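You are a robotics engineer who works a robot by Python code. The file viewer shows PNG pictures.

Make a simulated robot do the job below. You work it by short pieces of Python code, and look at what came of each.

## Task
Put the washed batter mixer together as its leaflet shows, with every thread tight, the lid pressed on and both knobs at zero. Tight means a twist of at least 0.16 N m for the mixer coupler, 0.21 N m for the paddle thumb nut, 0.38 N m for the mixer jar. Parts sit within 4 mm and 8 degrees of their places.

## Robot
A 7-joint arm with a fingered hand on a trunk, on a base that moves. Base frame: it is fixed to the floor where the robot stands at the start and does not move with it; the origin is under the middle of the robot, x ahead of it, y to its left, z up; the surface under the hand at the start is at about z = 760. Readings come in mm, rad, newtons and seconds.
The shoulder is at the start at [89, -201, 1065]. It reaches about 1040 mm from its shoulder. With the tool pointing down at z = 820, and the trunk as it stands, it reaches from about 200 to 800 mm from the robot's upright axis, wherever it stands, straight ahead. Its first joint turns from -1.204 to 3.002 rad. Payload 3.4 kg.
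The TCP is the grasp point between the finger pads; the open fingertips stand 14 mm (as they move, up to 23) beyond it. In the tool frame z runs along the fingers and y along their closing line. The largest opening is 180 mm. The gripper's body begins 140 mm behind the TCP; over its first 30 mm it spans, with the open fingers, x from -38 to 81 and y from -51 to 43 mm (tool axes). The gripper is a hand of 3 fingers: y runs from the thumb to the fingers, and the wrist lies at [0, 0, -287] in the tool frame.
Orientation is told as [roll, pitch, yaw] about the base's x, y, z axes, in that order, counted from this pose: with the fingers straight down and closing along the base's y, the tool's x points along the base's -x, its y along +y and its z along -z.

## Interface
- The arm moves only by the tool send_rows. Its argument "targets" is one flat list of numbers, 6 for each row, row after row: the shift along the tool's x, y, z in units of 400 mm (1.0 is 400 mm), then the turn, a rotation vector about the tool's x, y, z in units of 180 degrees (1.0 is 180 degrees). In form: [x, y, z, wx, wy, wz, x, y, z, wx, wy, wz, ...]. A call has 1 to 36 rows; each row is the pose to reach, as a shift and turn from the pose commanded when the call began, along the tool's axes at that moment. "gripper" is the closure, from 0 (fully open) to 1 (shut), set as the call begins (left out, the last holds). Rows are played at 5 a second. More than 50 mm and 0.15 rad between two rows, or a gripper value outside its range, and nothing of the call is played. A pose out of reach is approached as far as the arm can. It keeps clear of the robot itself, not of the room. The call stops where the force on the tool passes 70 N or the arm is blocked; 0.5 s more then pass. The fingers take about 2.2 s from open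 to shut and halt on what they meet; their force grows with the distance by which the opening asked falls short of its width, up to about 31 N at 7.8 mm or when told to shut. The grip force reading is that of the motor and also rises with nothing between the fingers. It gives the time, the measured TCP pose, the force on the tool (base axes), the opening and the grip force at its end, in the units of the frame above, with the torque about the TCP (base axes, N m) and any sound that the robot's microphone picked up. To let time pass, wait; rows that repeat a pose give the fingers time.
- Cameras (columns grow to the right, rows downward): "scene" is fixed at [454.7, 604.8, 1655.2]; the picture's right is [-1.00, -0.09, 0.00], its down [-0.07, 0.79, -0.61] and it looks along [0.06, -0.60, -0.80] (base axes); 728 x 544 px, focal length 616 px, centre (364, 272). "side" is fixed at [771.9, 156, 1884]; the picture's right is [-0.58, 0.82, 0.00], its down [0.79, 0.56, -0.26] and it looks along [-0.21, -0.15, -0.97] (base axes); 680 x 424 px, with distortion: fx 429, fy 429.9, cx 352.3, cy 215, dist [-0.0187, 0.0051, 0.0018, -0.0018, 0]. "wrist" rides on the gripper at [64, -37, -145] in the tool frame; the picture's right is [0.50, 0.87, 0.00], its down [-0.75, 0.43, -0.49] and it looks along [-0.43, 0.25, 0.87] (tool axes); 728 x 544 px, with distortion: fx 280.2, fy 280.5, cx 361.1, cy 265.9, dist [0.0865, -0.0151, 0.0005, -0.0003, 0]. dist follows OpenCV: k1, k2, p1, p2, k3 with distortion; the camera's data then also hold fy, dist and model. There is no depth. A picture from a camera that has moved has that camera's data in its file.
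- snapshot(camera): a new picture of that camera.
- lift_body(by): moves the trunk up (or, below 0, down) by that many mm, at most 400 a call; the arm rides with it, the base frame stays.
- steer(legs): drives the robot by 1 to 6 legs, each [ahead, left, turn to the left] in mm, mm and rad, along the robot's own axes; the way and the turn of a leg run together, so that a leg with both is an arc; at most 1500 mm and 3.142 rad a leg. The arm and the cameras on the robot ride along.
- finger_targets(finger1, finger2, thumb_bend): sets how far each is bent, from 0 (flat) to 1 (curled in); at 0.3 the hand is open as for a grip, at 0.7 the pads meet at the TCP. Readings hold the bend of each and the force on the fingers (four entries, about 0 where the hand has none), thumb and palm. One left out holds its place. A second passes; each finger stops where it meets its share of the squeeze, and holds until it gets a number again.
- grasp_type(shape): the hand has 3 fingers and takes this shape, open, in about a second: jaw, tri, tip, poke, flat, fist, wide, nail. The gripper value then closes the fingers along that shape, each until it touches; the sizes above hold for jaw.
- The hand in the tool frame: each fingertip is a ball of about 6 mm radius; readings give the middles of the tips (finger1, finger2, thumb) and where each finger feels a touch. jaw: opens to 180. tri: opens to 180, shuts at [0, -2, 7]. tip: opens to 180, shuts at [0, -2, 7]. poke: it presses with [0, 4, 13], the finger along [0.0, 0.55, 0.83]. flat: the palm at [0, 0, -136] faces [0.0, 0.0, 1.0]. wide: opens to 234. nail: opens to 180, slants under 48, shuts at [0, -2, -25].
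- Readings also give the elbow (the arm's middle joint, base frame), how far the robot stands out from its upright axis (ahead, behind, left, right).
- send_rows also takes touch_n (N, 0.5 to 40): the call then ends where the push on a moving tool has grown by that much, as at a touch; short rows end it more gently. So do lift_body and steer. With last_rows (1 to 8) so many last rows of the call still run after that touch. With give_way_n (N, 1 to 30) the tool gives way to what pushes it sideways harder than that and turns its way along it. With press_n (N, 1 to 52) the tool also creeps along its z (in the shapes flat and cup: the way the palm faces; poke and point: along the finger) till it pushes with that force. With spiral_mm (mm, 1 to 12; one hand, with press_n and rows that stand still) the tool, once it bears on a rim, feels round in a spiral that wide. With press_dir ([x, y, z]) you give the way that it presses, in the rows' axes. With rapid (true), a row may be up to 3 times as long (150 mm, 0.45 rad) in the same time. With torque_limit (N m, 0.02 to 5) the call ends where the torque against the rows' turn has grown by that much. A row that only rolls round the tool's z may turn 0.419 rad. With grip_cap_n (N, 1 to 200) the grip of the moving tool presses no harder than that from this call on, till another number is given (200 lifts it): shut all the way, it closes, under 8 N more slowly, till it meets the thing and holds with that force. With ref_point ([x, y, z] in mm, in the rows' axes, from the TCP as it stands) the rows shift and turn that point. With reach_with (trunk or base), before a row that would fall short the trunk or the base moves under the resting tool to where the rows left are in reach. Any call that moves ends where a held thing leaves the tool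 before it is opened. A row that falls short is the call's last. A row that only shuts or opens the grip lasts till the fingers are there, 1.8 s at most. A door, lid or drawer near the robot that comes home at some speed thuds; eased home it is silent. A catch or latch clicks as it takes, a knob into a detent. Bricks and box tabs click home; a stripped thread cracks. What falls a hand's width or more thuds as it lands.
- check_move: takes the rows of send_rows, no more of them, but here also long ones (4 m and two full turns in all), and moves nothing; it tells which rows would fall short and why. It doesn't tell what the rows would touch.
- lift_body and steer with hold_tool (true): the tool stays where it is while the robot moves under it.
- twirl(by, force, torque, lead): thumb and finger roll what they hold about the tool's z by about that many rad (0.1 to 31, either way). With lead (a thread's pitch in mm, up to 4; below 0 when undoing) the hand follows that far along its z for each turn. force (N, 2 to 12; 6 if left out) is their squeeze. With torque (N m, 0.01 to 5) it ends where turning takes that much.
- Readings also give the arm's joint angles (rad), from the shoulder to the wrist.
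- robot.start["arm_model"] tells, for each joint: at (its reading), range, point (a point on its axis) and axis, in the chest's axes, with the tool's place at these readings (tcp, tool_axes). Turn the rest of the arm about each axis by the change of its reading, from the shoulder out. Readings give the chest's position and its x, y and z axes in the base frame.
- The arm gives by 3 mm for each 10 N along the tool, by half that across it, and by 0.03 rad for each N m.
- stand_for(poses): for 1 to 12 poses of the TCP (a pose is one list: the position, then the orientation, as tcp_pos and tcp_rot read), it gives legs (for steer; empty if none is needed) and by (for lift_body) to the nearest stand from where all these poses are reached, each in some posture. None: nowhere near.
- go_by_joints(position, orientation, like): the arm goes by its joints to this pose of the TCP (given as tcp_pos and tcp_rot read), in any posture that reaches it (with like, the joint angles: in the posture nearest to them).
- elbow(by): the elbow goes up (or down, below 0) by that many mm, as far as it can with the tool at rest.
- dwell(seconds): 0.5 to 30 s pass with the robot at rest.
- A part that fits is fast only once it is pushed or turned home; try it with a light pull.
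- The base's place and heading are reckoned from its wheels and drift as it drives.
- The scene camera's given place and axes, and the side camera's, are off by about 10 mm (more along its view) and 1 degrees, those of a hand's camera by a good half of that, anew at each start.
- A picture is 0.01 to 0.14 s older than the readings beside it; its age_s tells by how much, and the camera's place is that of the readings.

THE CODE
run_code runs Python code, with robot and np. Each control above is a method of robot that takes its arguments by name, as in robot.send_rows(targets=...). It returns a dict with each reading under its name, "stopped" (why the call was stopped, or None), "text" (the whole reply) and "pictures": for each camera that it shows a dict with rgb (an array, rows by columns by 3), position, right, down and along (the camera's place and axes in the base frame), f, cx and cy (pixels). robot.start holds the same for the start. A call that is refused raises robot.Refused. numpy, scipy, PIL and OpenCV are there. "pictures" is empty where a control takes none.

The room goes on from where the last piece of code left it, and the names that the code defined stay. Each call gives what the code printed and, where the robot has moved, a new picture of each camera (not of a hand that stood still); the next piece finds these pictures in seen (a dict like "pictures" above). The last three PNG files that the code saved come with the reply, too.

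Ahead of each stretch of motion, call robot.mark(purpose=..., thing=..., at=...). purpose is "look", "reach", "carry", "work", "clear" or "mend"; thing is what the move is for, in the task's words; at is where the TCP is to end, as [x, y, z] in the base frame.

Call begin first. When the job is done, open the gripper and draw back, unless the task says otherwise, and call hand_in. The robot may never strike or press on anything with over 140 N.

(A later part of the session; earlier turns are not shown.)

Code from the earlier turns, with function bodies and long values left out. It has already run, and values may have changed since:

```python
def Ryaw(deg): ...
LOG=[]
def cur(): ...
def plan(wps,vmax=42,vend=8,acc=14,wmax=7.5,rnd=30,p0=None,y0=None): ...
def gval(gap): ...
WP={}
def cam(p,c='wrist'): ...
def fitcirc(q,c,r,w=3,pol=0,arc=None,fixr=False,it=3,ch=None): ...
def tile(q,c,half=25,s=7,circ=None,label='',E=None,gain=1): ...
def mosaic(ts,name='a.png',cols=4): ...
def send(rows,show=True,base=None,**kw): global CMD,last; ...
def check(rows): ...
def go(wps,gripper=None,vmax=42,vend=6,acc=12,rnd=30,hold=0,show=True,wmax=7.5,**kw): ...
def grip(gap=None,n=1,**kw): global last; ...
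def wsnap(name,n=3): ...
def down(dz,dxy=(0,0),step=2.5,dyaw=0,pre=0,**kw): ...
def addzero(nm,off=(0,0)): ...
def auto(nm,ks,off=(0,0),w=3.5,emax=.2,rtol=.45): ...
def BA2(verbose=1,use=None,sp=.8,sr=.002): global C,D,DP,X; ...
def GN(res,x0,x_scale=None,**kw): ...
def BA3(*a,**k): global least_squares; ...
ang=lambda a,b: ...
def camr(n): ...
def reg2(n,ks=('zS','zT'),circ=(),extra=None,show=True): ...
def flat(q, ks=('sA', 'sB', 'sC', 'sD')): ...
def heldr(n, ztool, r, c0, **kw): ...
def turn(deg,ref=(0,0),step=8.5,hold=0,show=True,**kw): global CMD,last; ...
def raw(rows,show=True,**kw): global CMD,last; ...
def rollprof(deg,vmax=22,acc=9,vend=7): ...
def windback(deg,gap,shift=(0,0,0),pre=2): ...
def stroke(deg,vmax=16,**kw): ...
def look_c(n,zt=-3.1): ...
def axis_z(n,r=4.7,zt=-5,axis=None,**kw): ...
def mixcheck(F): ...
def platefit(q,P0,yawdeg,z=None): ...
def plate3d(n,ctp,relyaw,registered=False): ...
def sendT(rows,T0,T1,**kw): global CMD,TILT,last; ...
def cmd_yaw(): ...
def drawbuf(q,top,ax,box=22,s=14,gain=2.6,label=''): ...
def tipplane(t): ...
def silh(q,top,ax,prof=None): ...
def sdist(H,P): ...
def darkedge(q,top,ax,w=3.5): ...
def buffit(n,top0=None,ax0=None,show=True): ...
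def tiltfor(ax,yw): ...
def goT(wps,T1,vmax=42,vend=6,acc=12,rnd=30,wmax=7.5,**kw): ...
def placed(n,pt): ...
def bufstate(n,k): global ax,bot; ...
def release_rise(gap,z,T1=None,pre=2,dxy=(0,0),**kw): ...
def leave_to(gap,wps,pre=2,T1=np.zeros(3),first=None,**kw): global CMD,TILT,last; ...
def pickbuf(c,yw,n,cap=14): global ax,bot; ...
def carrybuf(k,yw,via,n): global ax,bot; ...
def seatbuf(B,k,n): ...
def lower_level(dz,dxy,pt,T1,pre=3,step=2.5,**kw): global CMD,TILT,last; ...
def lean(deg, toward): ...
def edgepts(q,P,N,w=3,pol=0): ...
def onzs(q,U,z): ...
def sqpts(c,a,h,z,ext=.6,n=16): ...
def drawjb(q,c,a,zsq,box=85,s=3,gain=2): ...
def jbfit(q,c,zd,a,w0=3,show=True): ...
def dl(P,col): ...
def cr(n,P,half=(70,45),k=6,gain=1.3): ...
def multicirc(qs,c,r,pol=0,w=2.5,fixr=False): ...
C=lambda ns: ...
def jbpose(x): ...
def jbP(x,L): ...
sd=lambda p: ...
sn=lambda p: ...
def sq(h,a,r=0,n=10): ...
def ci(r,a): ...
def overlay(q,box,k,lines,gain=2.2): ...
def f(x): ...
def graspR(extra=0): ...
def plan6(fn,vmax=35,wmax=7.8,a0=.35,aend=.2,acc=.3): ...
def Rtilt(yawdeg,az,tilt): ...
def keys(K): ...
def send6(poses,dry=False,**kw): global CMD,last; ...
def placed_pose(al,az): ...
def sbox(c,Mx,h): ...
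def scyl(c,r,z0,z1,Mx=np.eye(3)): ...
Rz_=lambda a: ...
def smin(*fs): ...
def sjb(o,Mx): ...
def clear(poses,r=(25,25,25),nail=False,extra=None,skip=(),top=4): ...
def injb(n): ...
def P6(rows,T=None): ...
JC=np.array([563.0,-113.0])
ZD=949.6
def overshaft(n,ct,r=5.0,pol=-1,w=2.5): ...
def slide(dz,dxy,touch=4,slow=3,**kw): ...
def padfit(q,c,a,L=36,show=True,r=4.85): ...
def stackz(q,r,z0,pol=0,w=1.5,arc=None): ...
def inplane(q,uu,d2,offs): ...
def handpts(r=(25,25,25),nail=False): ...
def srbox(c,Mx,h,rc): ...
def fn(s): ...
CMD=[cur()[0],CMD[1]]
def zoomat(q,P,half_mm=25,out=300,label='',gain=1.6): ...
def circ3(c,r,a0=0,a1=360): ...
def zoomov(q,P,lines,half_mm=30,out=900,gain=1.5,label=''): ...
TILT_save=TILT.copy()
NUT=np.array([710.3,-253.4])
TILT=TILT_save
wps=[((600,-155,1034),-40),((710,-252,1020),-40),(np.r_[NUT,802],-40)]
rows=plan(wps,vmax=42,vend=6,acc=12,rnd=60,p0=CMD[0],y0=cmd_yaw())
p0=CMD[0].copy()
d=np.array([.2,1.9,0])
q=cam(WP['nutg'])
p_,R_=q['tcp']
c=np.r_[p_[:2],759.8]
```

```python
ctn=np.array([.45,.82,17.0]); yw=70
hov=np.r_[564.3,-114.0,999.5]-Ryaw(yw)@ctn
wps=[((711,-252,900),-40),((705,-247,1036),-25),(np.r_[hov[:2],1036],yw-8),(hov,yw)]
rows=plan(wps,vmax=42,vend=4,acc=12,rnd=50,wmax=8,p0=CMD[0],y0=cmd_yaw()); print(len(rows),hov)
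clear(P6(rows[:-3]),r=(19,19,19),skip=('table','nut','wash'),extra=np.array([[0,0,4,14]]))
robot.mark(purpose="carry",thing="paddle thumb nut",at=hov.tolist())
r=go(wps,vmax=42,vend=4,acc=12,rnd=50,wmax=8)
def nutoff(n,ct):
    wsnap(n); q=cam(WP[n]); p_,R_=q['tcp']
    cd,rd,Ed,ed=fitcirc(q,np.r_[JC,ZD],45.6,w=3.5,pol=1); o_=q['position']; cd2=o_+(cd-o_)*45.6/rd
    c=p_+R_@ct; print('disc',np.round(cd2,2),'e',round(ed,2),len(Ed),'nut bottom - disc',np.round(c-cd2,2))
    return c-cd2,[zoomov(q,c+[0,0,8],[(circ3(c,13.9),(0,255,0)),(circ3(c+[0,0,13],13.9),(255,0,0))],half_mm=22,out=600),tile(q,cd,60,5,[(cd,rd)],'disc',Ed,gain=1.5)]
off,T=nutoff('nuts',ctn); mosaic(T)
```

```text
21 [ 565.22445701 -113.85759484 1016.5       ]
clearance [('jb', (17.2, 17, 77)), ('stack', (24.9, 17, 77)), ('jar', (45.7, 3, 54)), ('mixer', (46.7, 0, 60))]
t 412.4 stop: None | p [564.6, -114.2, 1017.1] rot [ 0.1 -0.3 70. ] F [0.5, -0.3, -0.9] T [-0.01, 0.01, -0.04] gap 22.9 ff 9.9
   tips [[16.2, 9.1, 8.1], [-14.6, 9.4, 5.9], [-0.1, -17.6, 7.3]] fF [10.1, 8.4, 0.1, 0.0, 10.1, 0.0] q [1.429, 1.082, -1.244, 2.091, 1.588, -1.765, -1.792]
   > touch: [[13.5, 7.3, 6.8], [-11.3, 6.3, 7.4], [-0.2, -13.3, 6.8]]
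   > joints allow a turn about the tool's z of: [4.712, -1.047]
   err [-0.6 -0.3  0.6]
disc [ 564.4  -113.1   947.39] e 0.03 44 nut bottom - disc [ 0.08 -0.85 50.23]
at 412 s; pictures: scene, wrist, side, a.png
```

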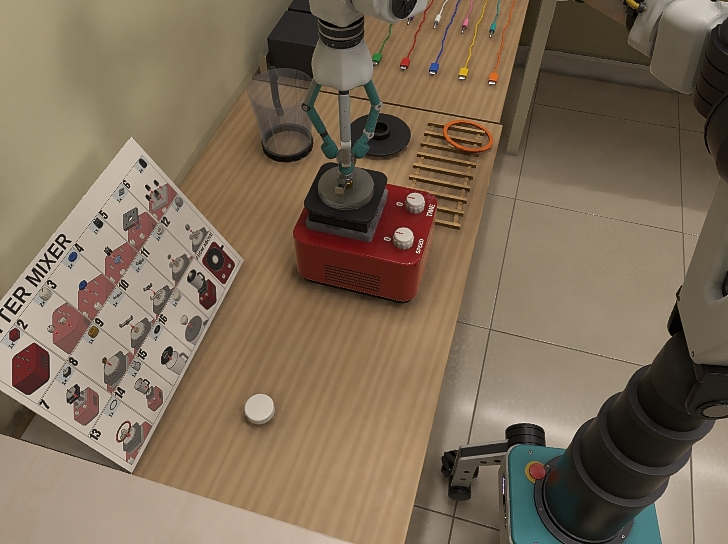

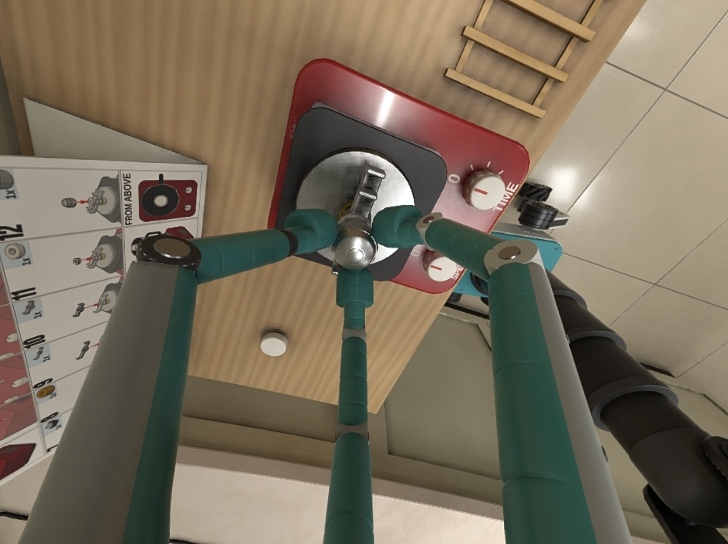

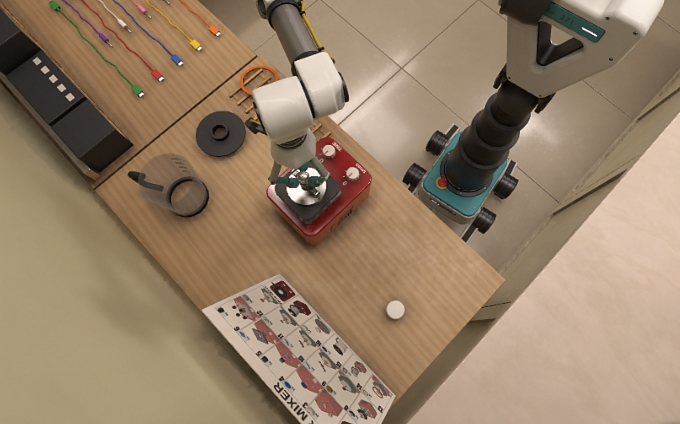

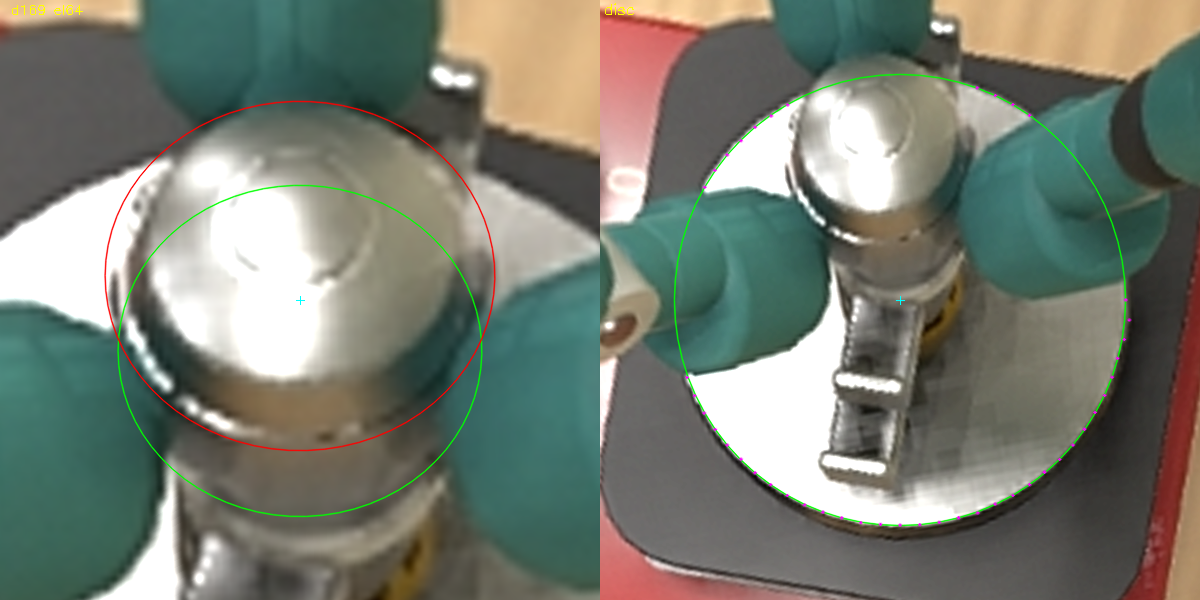

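```python
robot.mark(purpose="carry",thing="paddle thumb nut",at=(cur()[0]+[0,.7,-11]).tolist())
r=down(15,dxy=(-.1,.75),step=2,pre=2,touch_n=3)
off,T=nutoff('nutd',ctn); mosaic(T)
```

```text
t 414.5 stop: stopped in row 8: the force on the tool changed by as much as was asked; the commanded pose now lies on the row's line, as far along as the tool got | p [564.9, -114.3, 1007.3] rot [ 0.1 -0.3 69.8] F [-0.1, -0.2, 0.1] T [-0.02, 0.02, 0.01] gap 23.1 ff 10.2
   tips [[16.1, 9.1, 7.2], [-14.4, 9.8, 7.1], [-0.1, -17.6, 7.3]] fF [10.9, 8.4, 0.0, 0.1, 10.6, 0.1] q [1.412, 1.082, -1.25, 2.091, 1.571, -1.751, -1.792]
   > touch: [[12.3, 6.7, 6.6], [-10.5, 6.7, 8.0], [0.7, -13.9, 6.3]]
   > joints allow a turn about the tool's z of: [4.712, -1.047]
   > stopped in row 8: the force on the tool changed by as much as was asked; the commanded pose now lies on the row's line, as far along as the tool got
   err [-0.2 -1.2  5.8]
disc [ 564.7  -113.95  948.86] e 0.09 46 nut bottom - disc [-0.09  0.09 40.41]
at 414 s; pictures: scene, wrist, side, a.png
```

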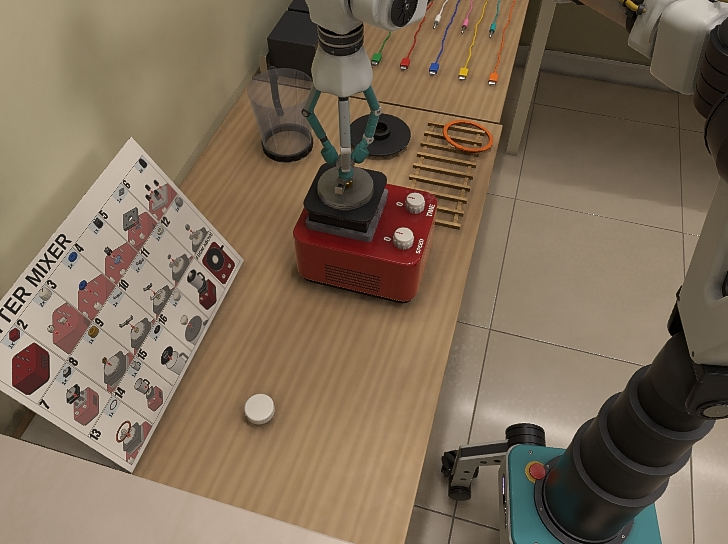

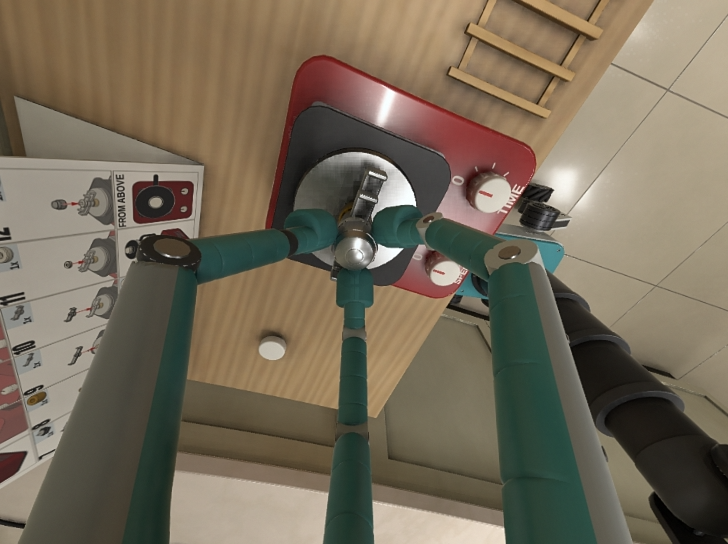

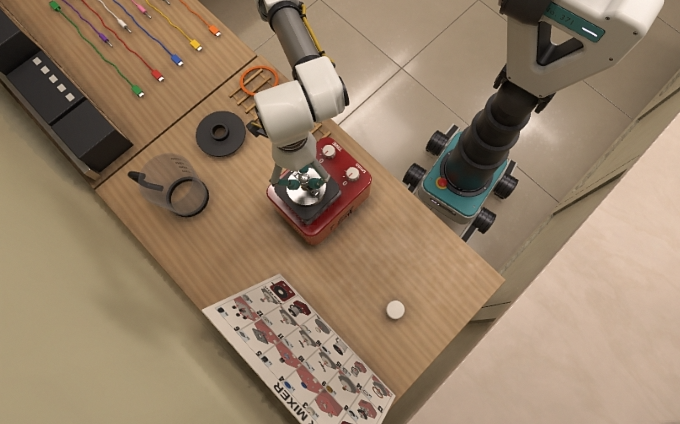

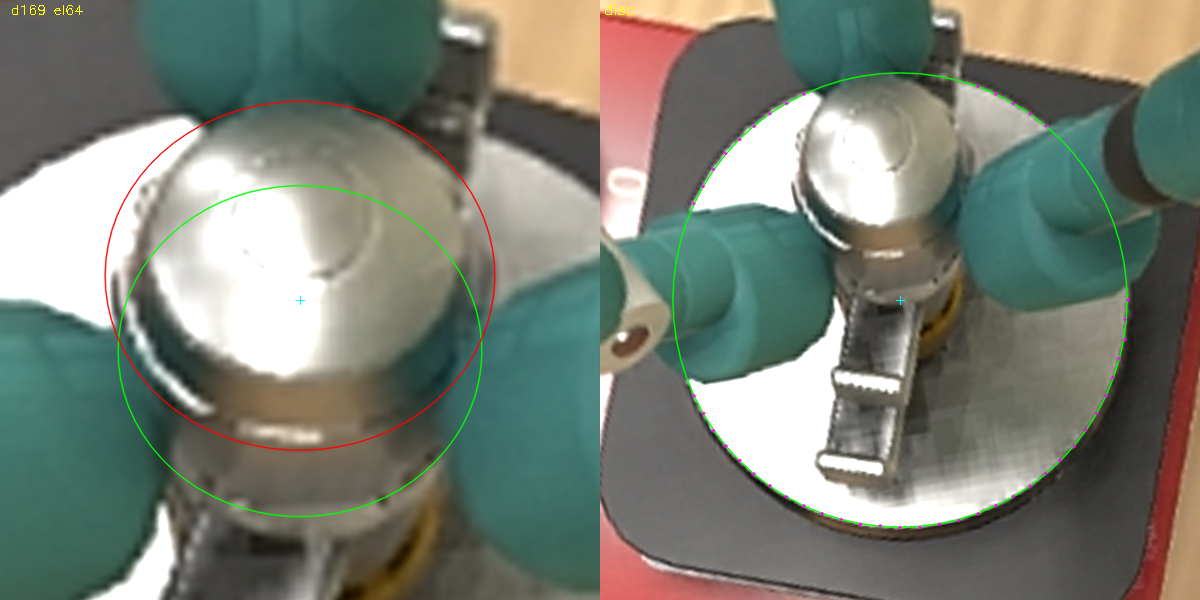

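```python
robot.mark(purpose="work",thing="paddle thumb nut",at=(cur()[0]+[0,0,-2]).tolist())
r=turn(250,ref=(.45,.82),step=8.3,press_n=3,torque_limit=0.12)
off,T=nutoff('nut1',ctn); mosaic(T)
```

```text
t 421.2 stop: None | p [564.6, -113.6, 1005.2] rot [ -0.2   0.  179.9] F [-0.9, -2.6, 1.8] T [-0.03, 0.01, 0.02] gap 22.4 ff 10.2
   tips [[16.5, 9.4, 6.9], [-14.9, 8.8, 6.8], [-0.1, -17.6, 7.3]] fF [11.6, 9.2, 0.1, 0.0, 9.7, 0.1] q [1.302, 1.061, -1.121, 2.1, 1.538, -1.808, 2.574]
   > touch: [[13.5, 6.8, 6.2], [-11.6, 7.0, 7.0], [0.7, -13.3, 7.2]]
   > joints allow a turn about the tool's z of: [0.349, -5.411]
disc [ 563.27 -113.86  948.92] e 0.05 42 nut bottom - disc [ 0.24  0.52 39.23]
at 421 s; pictures: scene, wrist, side, a.png
```

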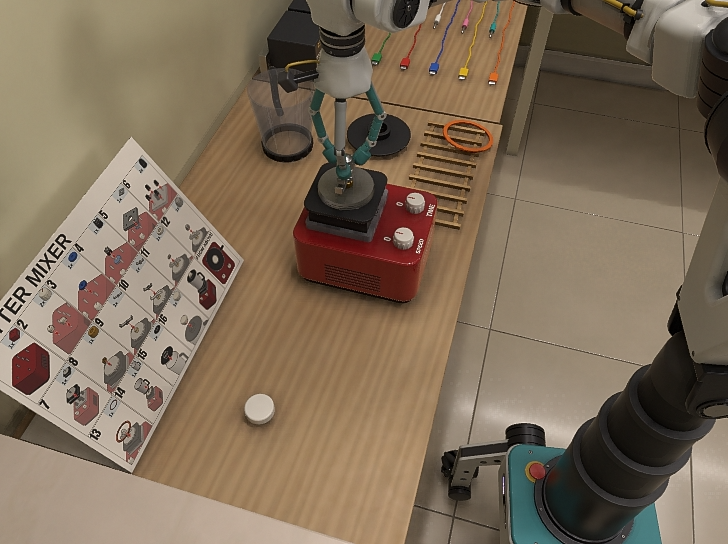

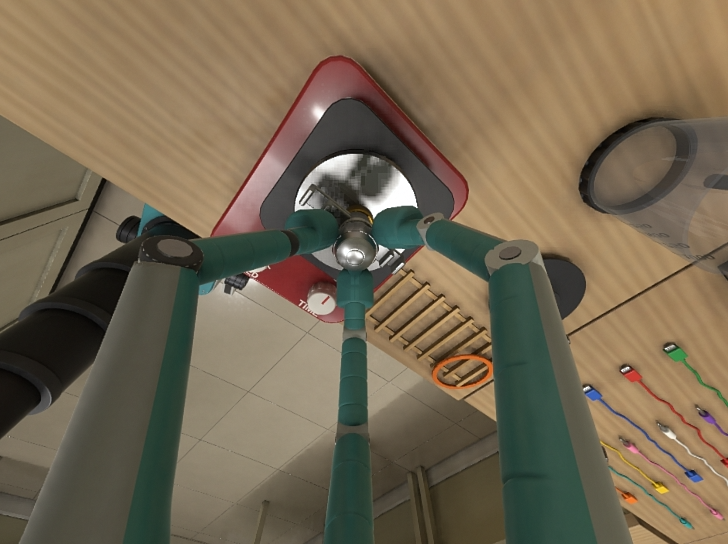

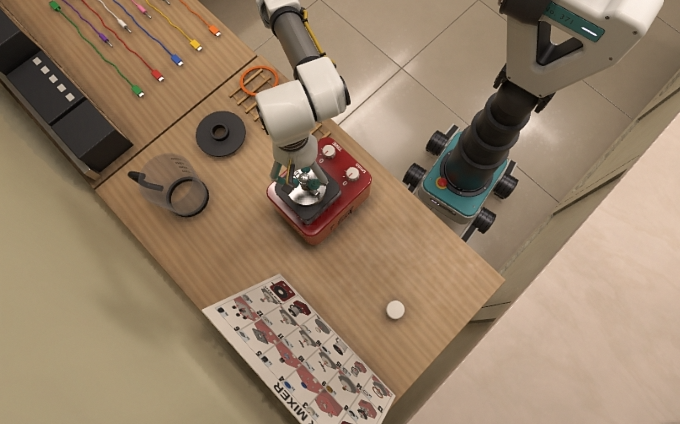

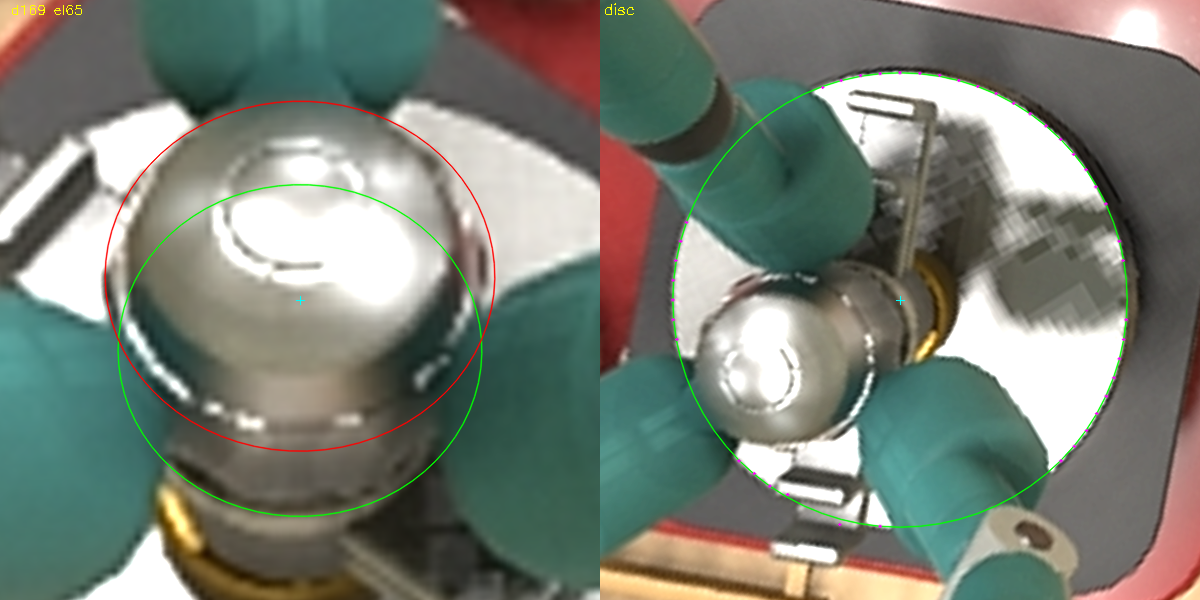

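```python
r=windback(303,31,shift=(.2,1.1,-.6))
r=grip(None,grip_cap_n=12)
off,T=nutoff('nut2',np.array([0,0,17.6])); mosaic(T)
```

```text
t 425.3 stop: None | p [564.5, -113.5, 1005.8] rot [  0.1   0.1 122.8] F [0.8, -1.0, -0.2] T [-0.04, 0.02, 0.0] gap 30.3 ff 0.1
   tips [[18.6, 11.7, 8.4], [-19.2, 11.0, 6.9], [-0.1, -21.7, 7.6]] fF [0.0, 0.1, 0.1, 0.1, 0.1, 0.1] q [1.323, 1.065, -1.15, 2.096, 1.538, -1.796, -2.712]
   > joints allow a turn about the tool's z of: [5.76, -0.175]
t 426.2 stop: None | p [564.5, -112.9, 1003.3] rot [  0.1   0.1 122.7] F [0.5, -0.3, 0.0] T [-0.03, 0.04, 0.0] gap 23.3 ff 8.4
   tips [[15.7, 9.2, 6.9], [-15.0, 8.9, 6.7], [0.2, -17.9, 6.9]] fF [8.5, 8.1, 0.0, 0.0, 8.2, 0.0] q [1.321, 1.065, -1.152, 2.096, 1.538, -1.796, -2.71]
   > mean force: [0.51, -0.42, 0.19]
   > touch: [[12.9, 8.2, 7.5], [-11.9, 7.1, 6.6], [-1.0, -13.2, 7.1]]
   > joints allow a turn about the tool's z of: [5.76, -0.175]
disc [ 562.8  -113.7   948.65] e 0.09 47 nut bottom - disc [ 1.2   1.   37.24]
at 426 s; pictures: scene, wrist, side, a.png
```

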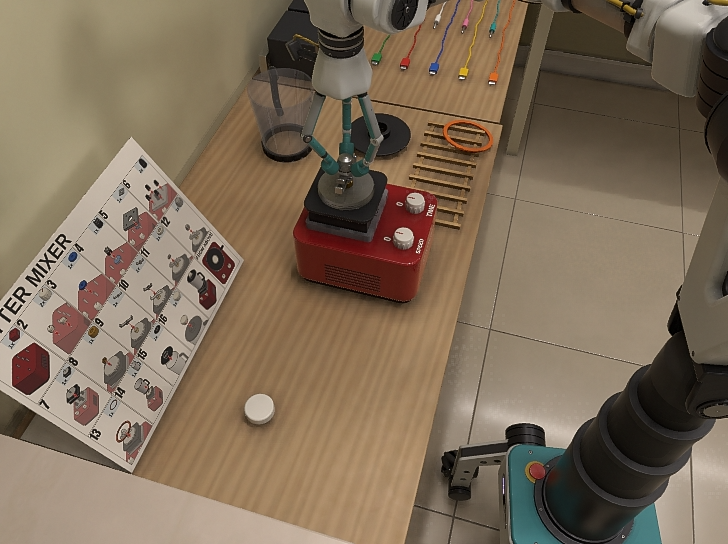

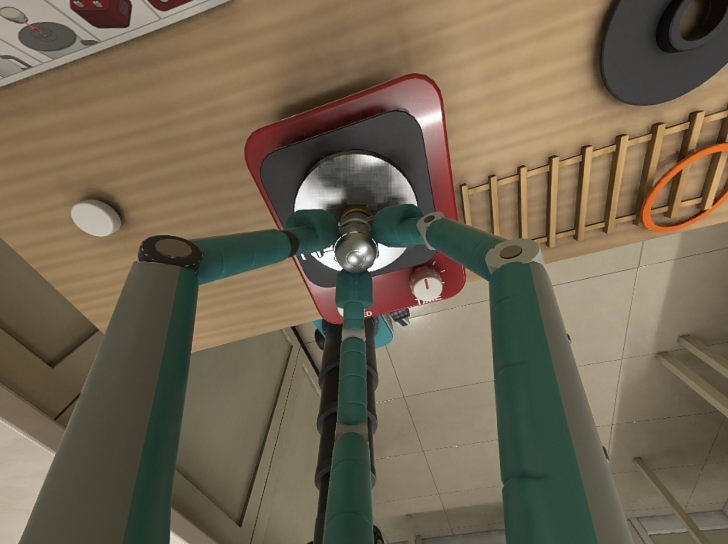

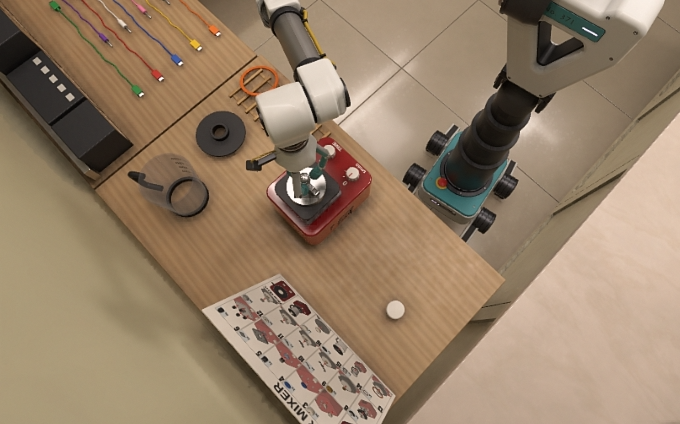

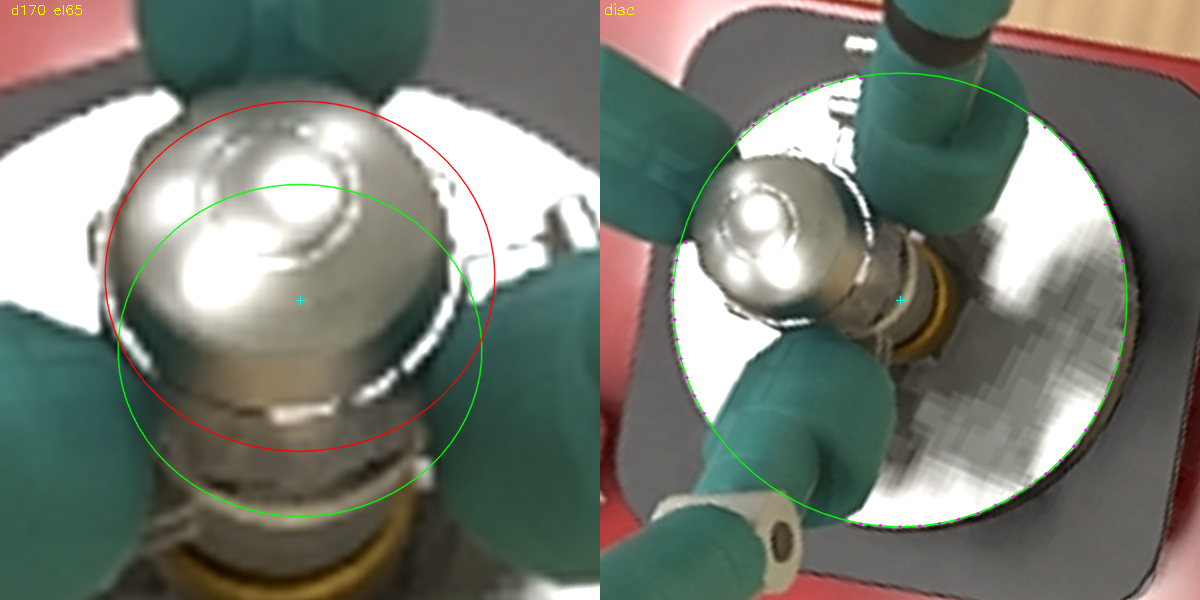

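```python
r=stroke(305,press_n=2,torque_limit=0.12)
off,T=nutoff('nut3',np.array([0,0,17.0])); mosaic(T)
```

```text
t 431.0 stop: None | p [563.2, -113.0, 1003.1] rot [ -0.1  -0.1 178.1] F [0.3, -0.2, 0.5] T [-0.08, -0.02, 0.03] gap 22.2 ff 8.5
   tips [[15.2, 9.3, 8.5], [-15.0, 8.9, 6.7], [-0.6, -16.0, 7.4]] fF [11.2, 9.9, 0.0, 0.1, 8.6, 0.1] q [1.176, 1.026, -0.974, 2.094, 1.494, -1.878, 2.599]
   > touch: [[12.2, 7.6, 7.4], [-11.4, 9.0, 7.1], [-0.4, -11.6, 7.2]]
   > joints allow a turn about the tool's z of: [0.349, -5.585]
disc [ 563.35 -113.67  949.94] e 0.09 44 nut bottom - disc [ 0.24  2.   36.47]
at 431 s; pictures: scene, wrist, side, a.png
```

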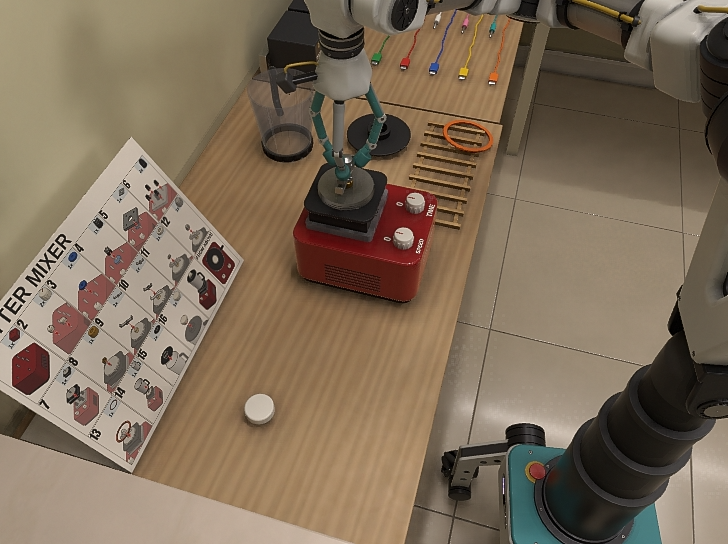

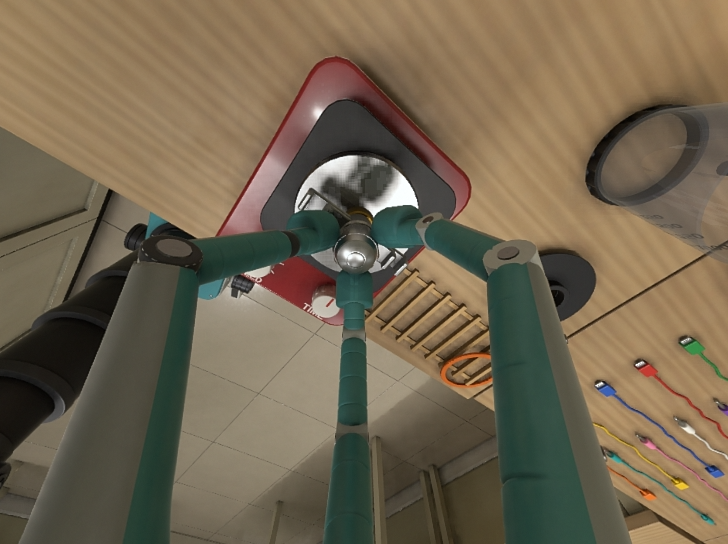

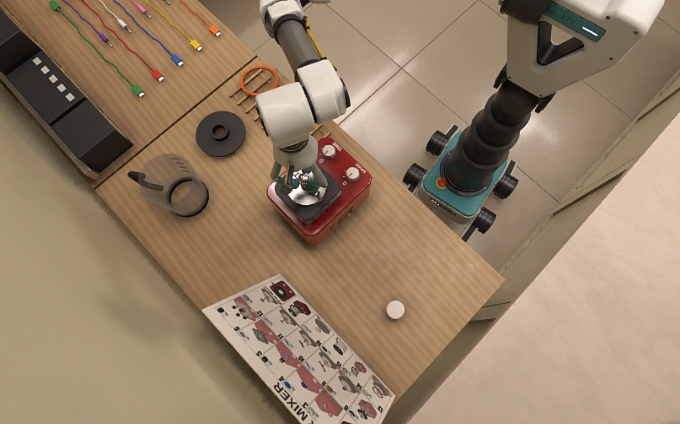

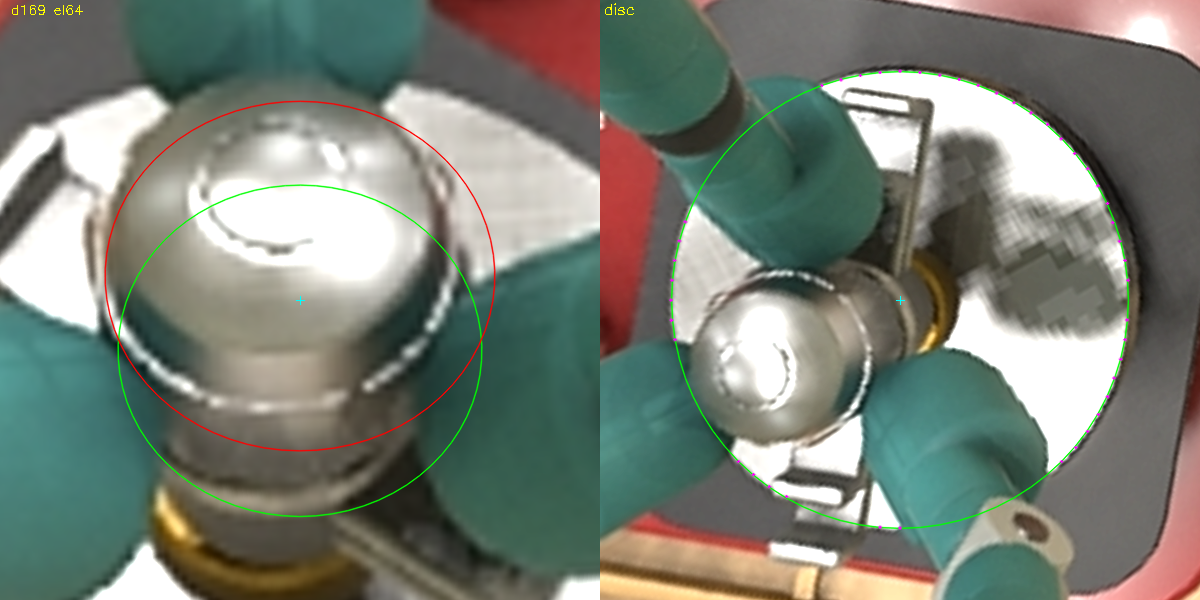

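```python
r=windback(305,31,shift=(-.3,1.0,-1.5))
r=grip(None,grip_cap_n=12)
off,T=nutoff('nut4',np.array([0,0,17.0]))
if abs(off[0])<2.5 and abs(off[1])<2.5 and 35.5<off[2]<39.5:
    r=stroke(305,press_n=2,torque_limit=0.12)
    off,T2=nutoff('nut5',np.array([0,0,17.0])); T+=T2
mosaic(T,cols=2)
```

```text
t 435.2 stop: None | p [564.1, -113.9, 1003.4] rot [  0.    0.1 123.1] F [0.0, -0.1, -0.1] T [0.0, -0.03, 0.01] gap 31.5 ff 0.1
   tips [[19.0, 10.6, 7.2], [-18.9, 11.1, 7.0], [-0.3, -22.3, 7.2]] fF [0.0, 0.0, 0.0, 0.0, 0.1, 0.0] q [1.269, 1.058, -1.084, 2.101, 1.524, -1.822, -2.721]
   > joints allow a turn about the tool's z of: [5.76, -0.175]
t 436.2 stop: None | p [563.5, -113.4, 1002.7] rot [  0.    0.1 123.1] F [-0.3, 0.4, -0.3] T [-0.02, 0.01, 0.01] gap 25.4 ff 11.9
   tips [[15.7, 9.2, 6.4], [-15.0, 8.8, 7.7], [-0.7, -16.9, 7.0]] fF [10.5, 10.0, 0.1, 0.0, 11.7, 0.1] q [1.269, 1.058, -1.084, 2.101, 1.524, -1.822, -2.723]
   > mean force: [0.58, 0.29, 0.17]
   > touch: [[13.9, 7.0, 6.2], [-10.5, 7.1, 7.3], [0.8, -13.5, 6.5]]
   > joints allow a turn about the tool's z of: [5.76, -0.175]
disc [ 563.69 -113.95  949.39] e 0.09 47 nut bottom - disc [ 0.41  0.74 36.73]
t 441.0 stop: None | p [562.5, -114.4, 1002.4] rot [  0.   -0.2 178. ] F [-1.3, 0.2, 0.9] T [0.02, 0.0, -0.01] gap 25.5 ff 12.3
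   tips [[15.7, 9.2, 6.4], [-14.0, 8.5, 7.9], [0.3, -17.4, 6.1]] fF [11.7, 10.5, 0.0, 0.0, 12.6, 0.1] q [1.122, 1.005, -0.904, 2.094, 1.473, -1.918, 2.595]
   > touch: [[13.0, 6.8, 6.2], [-10.5, 6.9, 7.0], [1.2, -13.8, 6.0]]
   > joints allow a turn about the tool's z of: [0.349, -5.585]
disc [ 564.16 -113.89  949.85] e 0.07 42 nut bottom - disc [-0.46  0.61 35.43]
at 441 s; pictures: scene, wrist, side, a.png
```

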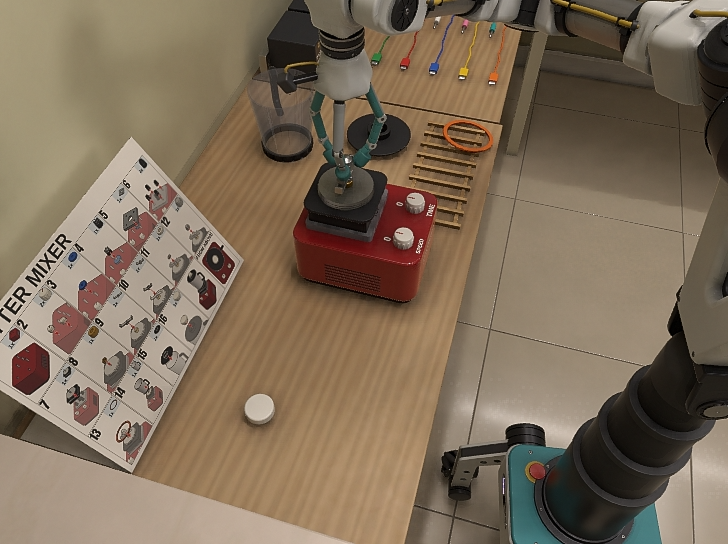

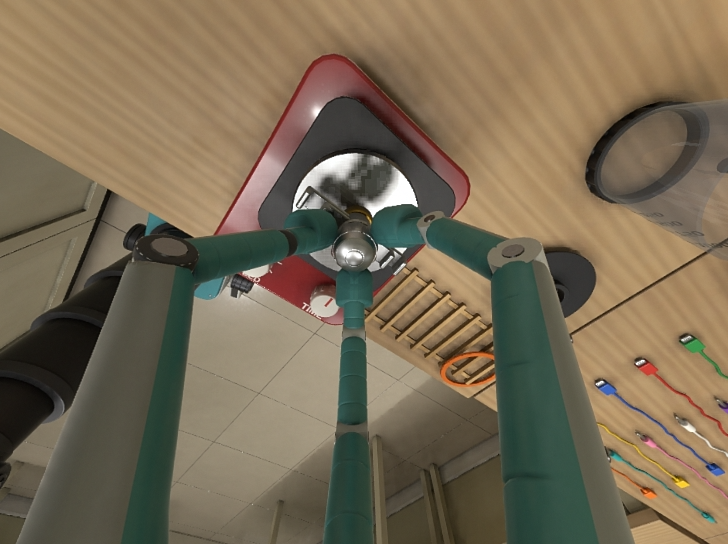

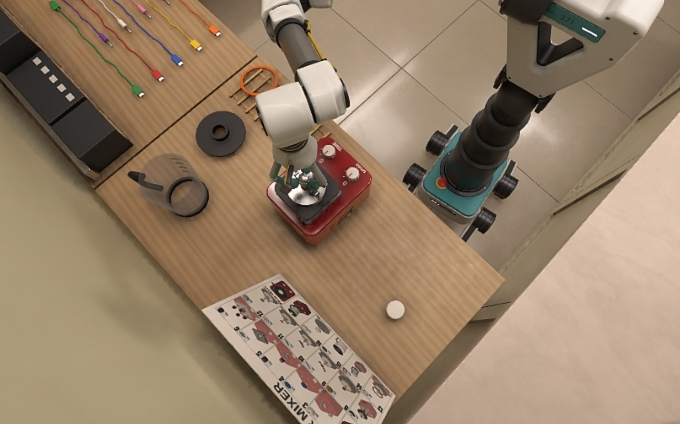

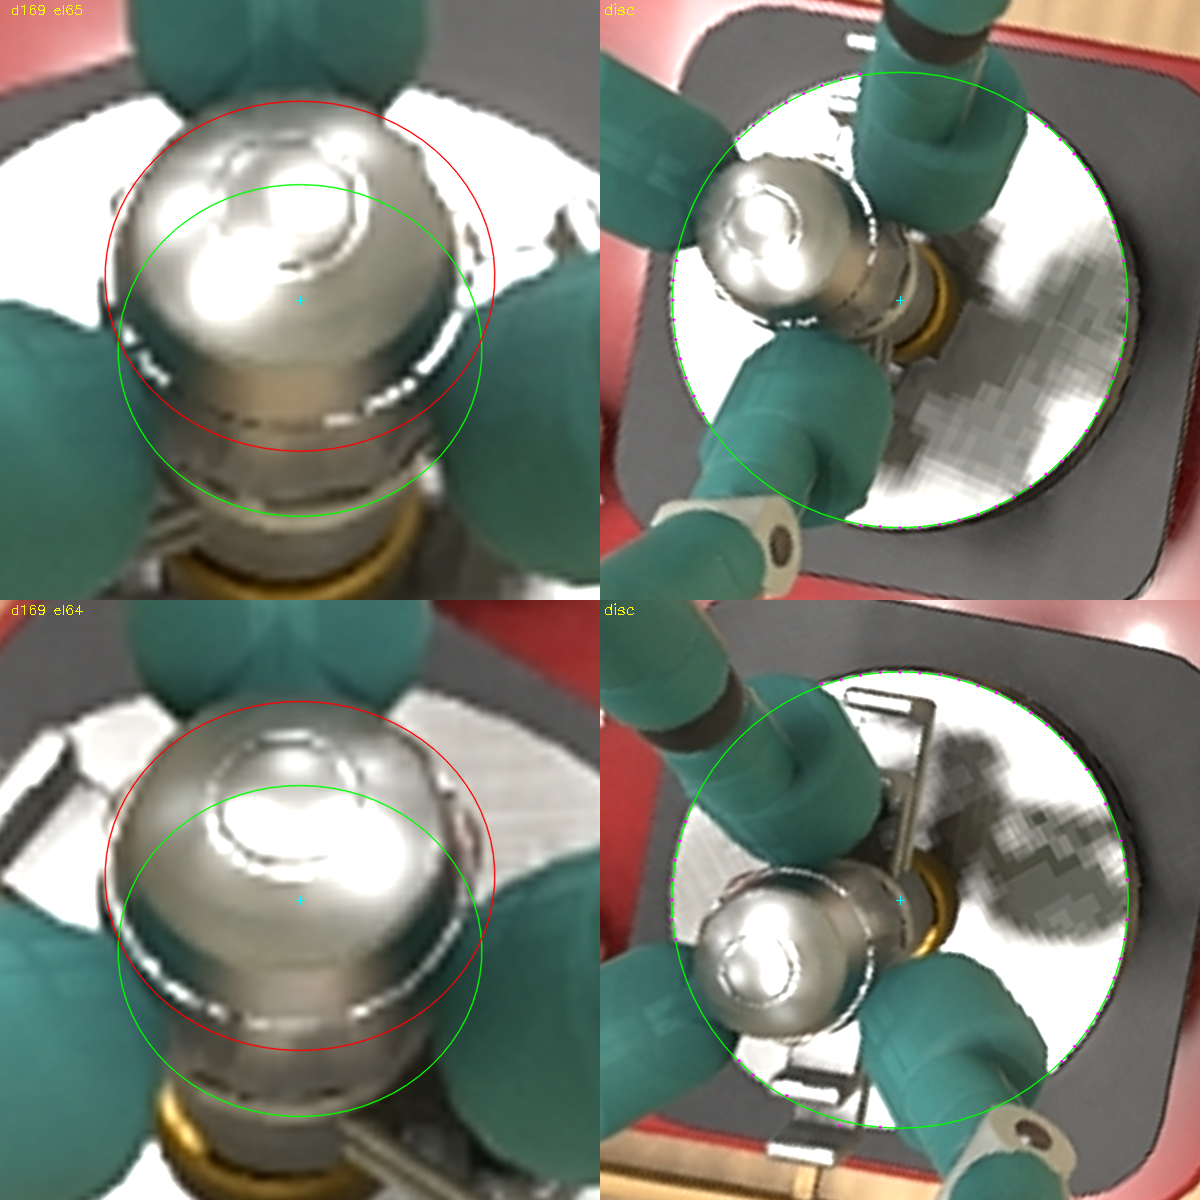

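```python
for l in LOG:
    if l['stopped'] and 'torque' in l['stopped']: print(l['t'],np.round(np.degrees(l['tcp_rot'][2]),1),l['wrist_torque'],l['finger_force'],l['stopped'][:90])
r=windback(305,31,shift=(.3,.0,-1.4))
r=grip(None,grip_cap_n=20)
off,T=nutoff('nut6',np.array([0,0,17.0]))
if abs(off[0])<2.5 and abs(off[1])<2.5 and 35.0<off[2]<38.5:
    r=stroke(305,vmax=11,press_n=2,torque_limit=0.10)
    off,T2=nutoff('nut7',np.array([0,0,17.0])); T+=T2
mosaic(T,cols=2)
```

```text
159.9 -55.6 [0.02, -0.05, 0.08] 15.0 stopped in row 13: the torque grew by the amount asked; the commanded pose is now the meas
161.6 -62.5 [-0.01, -0.06, 0.2] 24.7 stopped in row 5: the torque grew by the amount asked; the commanded pose is now the measu
t 445.1 stop: None | p [565.2, -114.2, 1002.3] rot [  0.1  -0.2 123.2] F [0.2, 0.4, 0.6] T [-0.02, -0.01, -0.01] gap 29.8 ff 0.2
   tips [[18.2, 9.9, 6.9], [-16.9, 11.0, 6.2], [0.2, -19.9, 6.9]] fF [0.2, 0.1, 0.0, 0.1, 0.5, 0.0] q [1.278, 1.059, -1.1, 2.094, 1.529, -1.815, -2.726]
   > touch: [-, -, [0.4, -14.2, 6.7]]
   > joints allow a turn about the tool's z of: [5.76, -0.175]
t 446.0 stop: None | p [565.1, -114.3, 1001.8] rot [  0.1  -0.2 123.2] F [1.0, -0.3, 0.5] T [-0.04, 0.05, -0.01] gap 26.6 ff 20.2
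   tips [[15.2, 8.8, 6.3], [-13.4, 8.3, 6.0], [-0.1, -16.5, 6.1]] fF [17.0, 17.9, 0.0, 0.0, 18.1, 0.0] q [1.278, 1.058, -1.1, 2.093, 1.527, -1.815, -2.724]
   > mean force: [0.27, -0.19, 0.04]
   > touch: [[11.8, 7.6, 6.4], [-12.2, 8.1, 6.1], [-0.6, -13.7, 6.1]]
   > joints allow a turn about the tool's z of: [5.76, -0.175]
disc [ 563.43 -114.84  948.63] e 0.08 47 nut bottom - disc [-0.01  0.21 35.3 ]
t 452.3 stop: None | p [564.1, -114.4, 998.9] rot [  0.1  -0.1 178. ] F [-0.3, -2.5, 1.7] T [-0.05, 0.0, 0.01] gap 27.9 ff 19.9
   tips [[13.9, 9.1, 6.0], [-14.8, 9.4, 5.9], [-0.1, -16.5, 6.1]] fF [18.5, 19.8, 0.1, 0.0, 16.7, 0.0] q [1.127, 1.011, -0.918, 2.094, 1.471, -1.908, 2.597]
   > touch: [[10.4, 7.9, 5.9], [-12.0, 6.7, 5.4], [-0.4, -13.3, 5.5]]
   > joints allow a turn about the tool's z of: [0.349, -5.585]
disc [ 563.57 -113.49  948.9 ] e 0.08 45 nut bottom - disc [ 0.56  0.17 33.12]
at 452 s; pictures: scene, wrist, side, a.png
```

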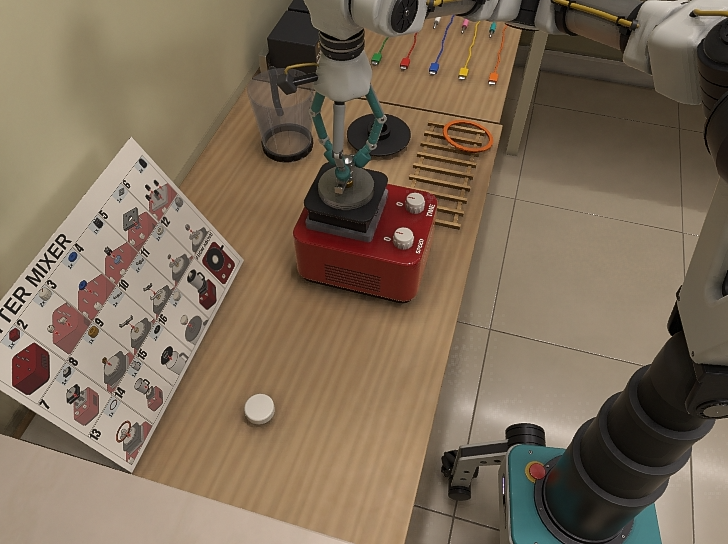

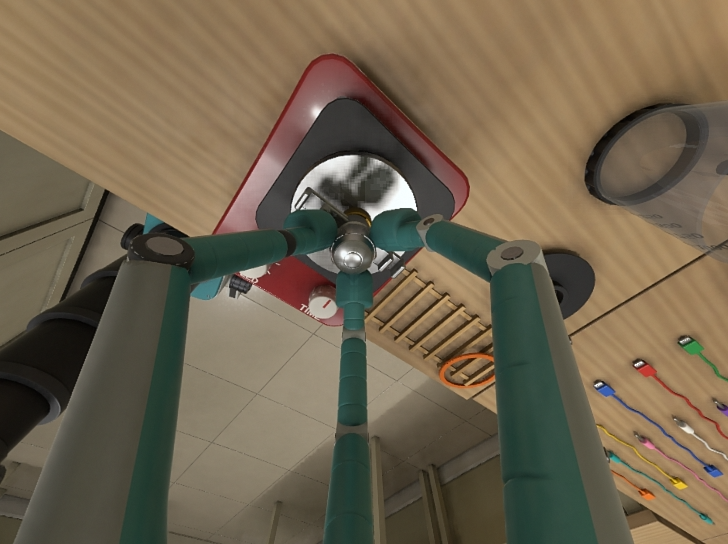

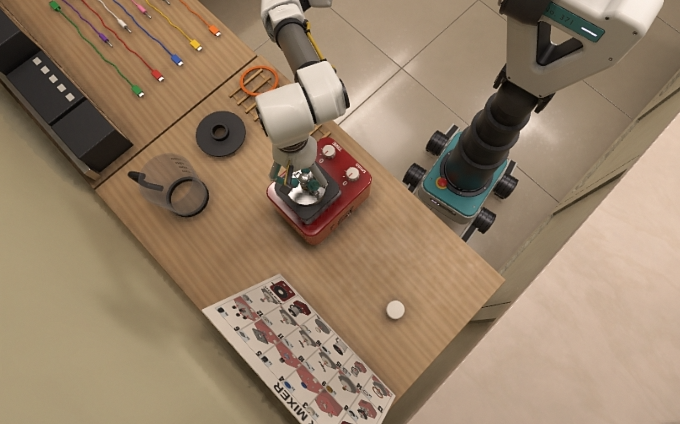

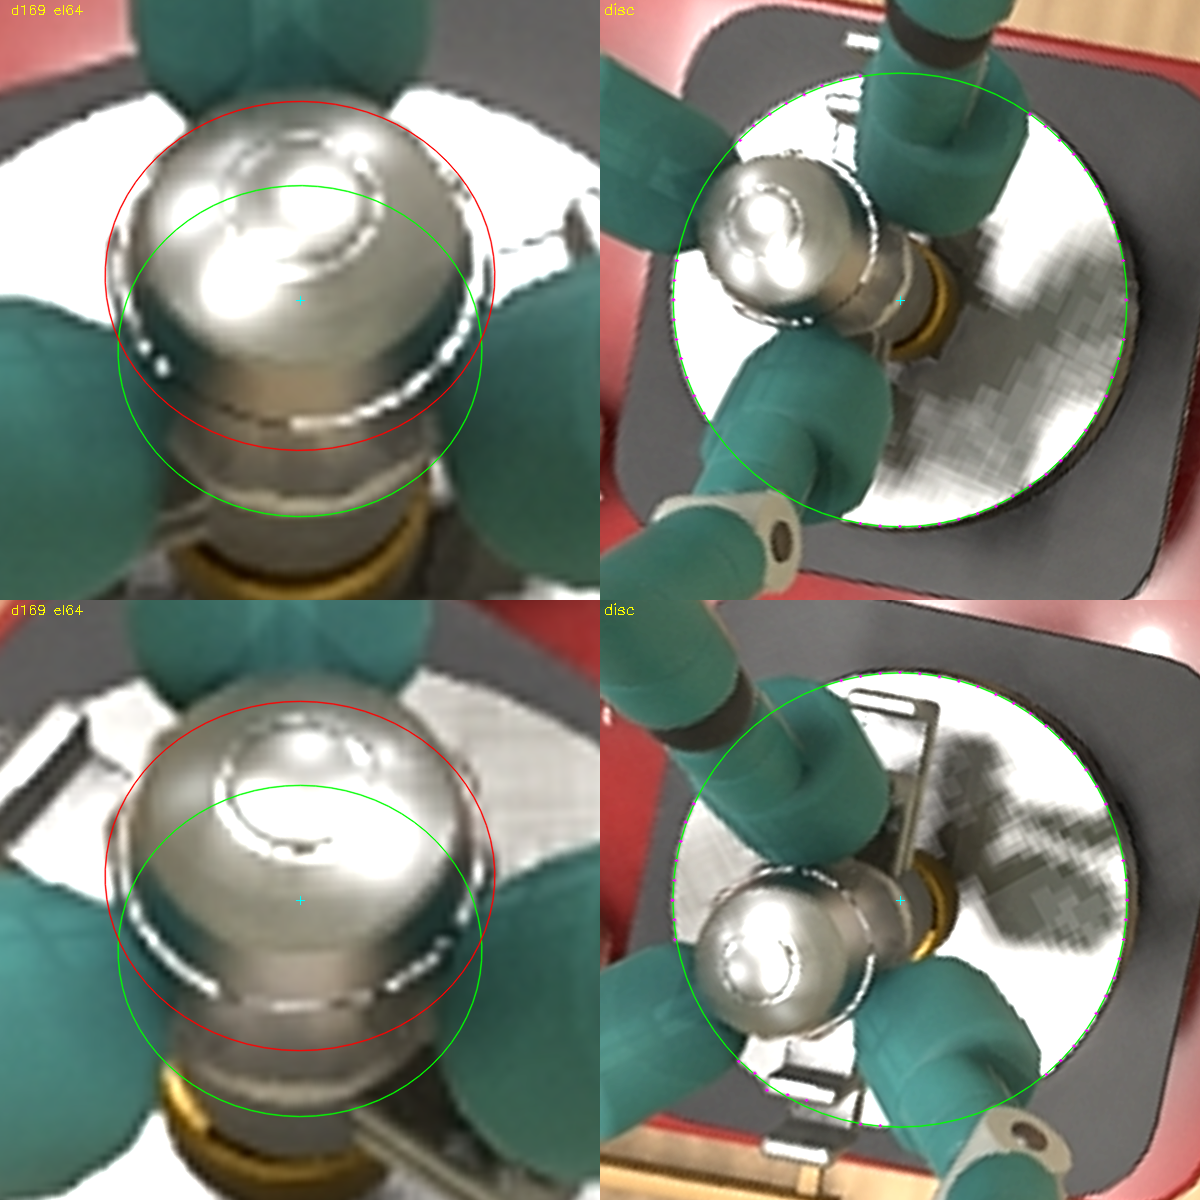

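```python
T=[]
for n in ('nutd','nut1','nut3','nut5','nut7','nut2','nut4','nut6'):
    q=cam(WP[n]); cd,rd,Ed,ed=fitcirc(q,np.r_[JC,ZD],45.6,w=3.5,pol=1); o_=q['position']; cd=o_+(cd-o_)*45.6/rd
    az=np.degrees(np.arctan2(*(o_-cd)[1::-1]))
    L=[(circ3(cd+[0,0,h],13,az-12,az+12),(255,0,0) if h%10==0 else (0,200,255)) for h in range(30,56,2)]
    T.append(zoomov(q,cd+[0,0,42],L,half_mm=20,out=480,label=n))
mosaic(T,cols=4)
```

```text
at 452 s; pictures: a.png
```

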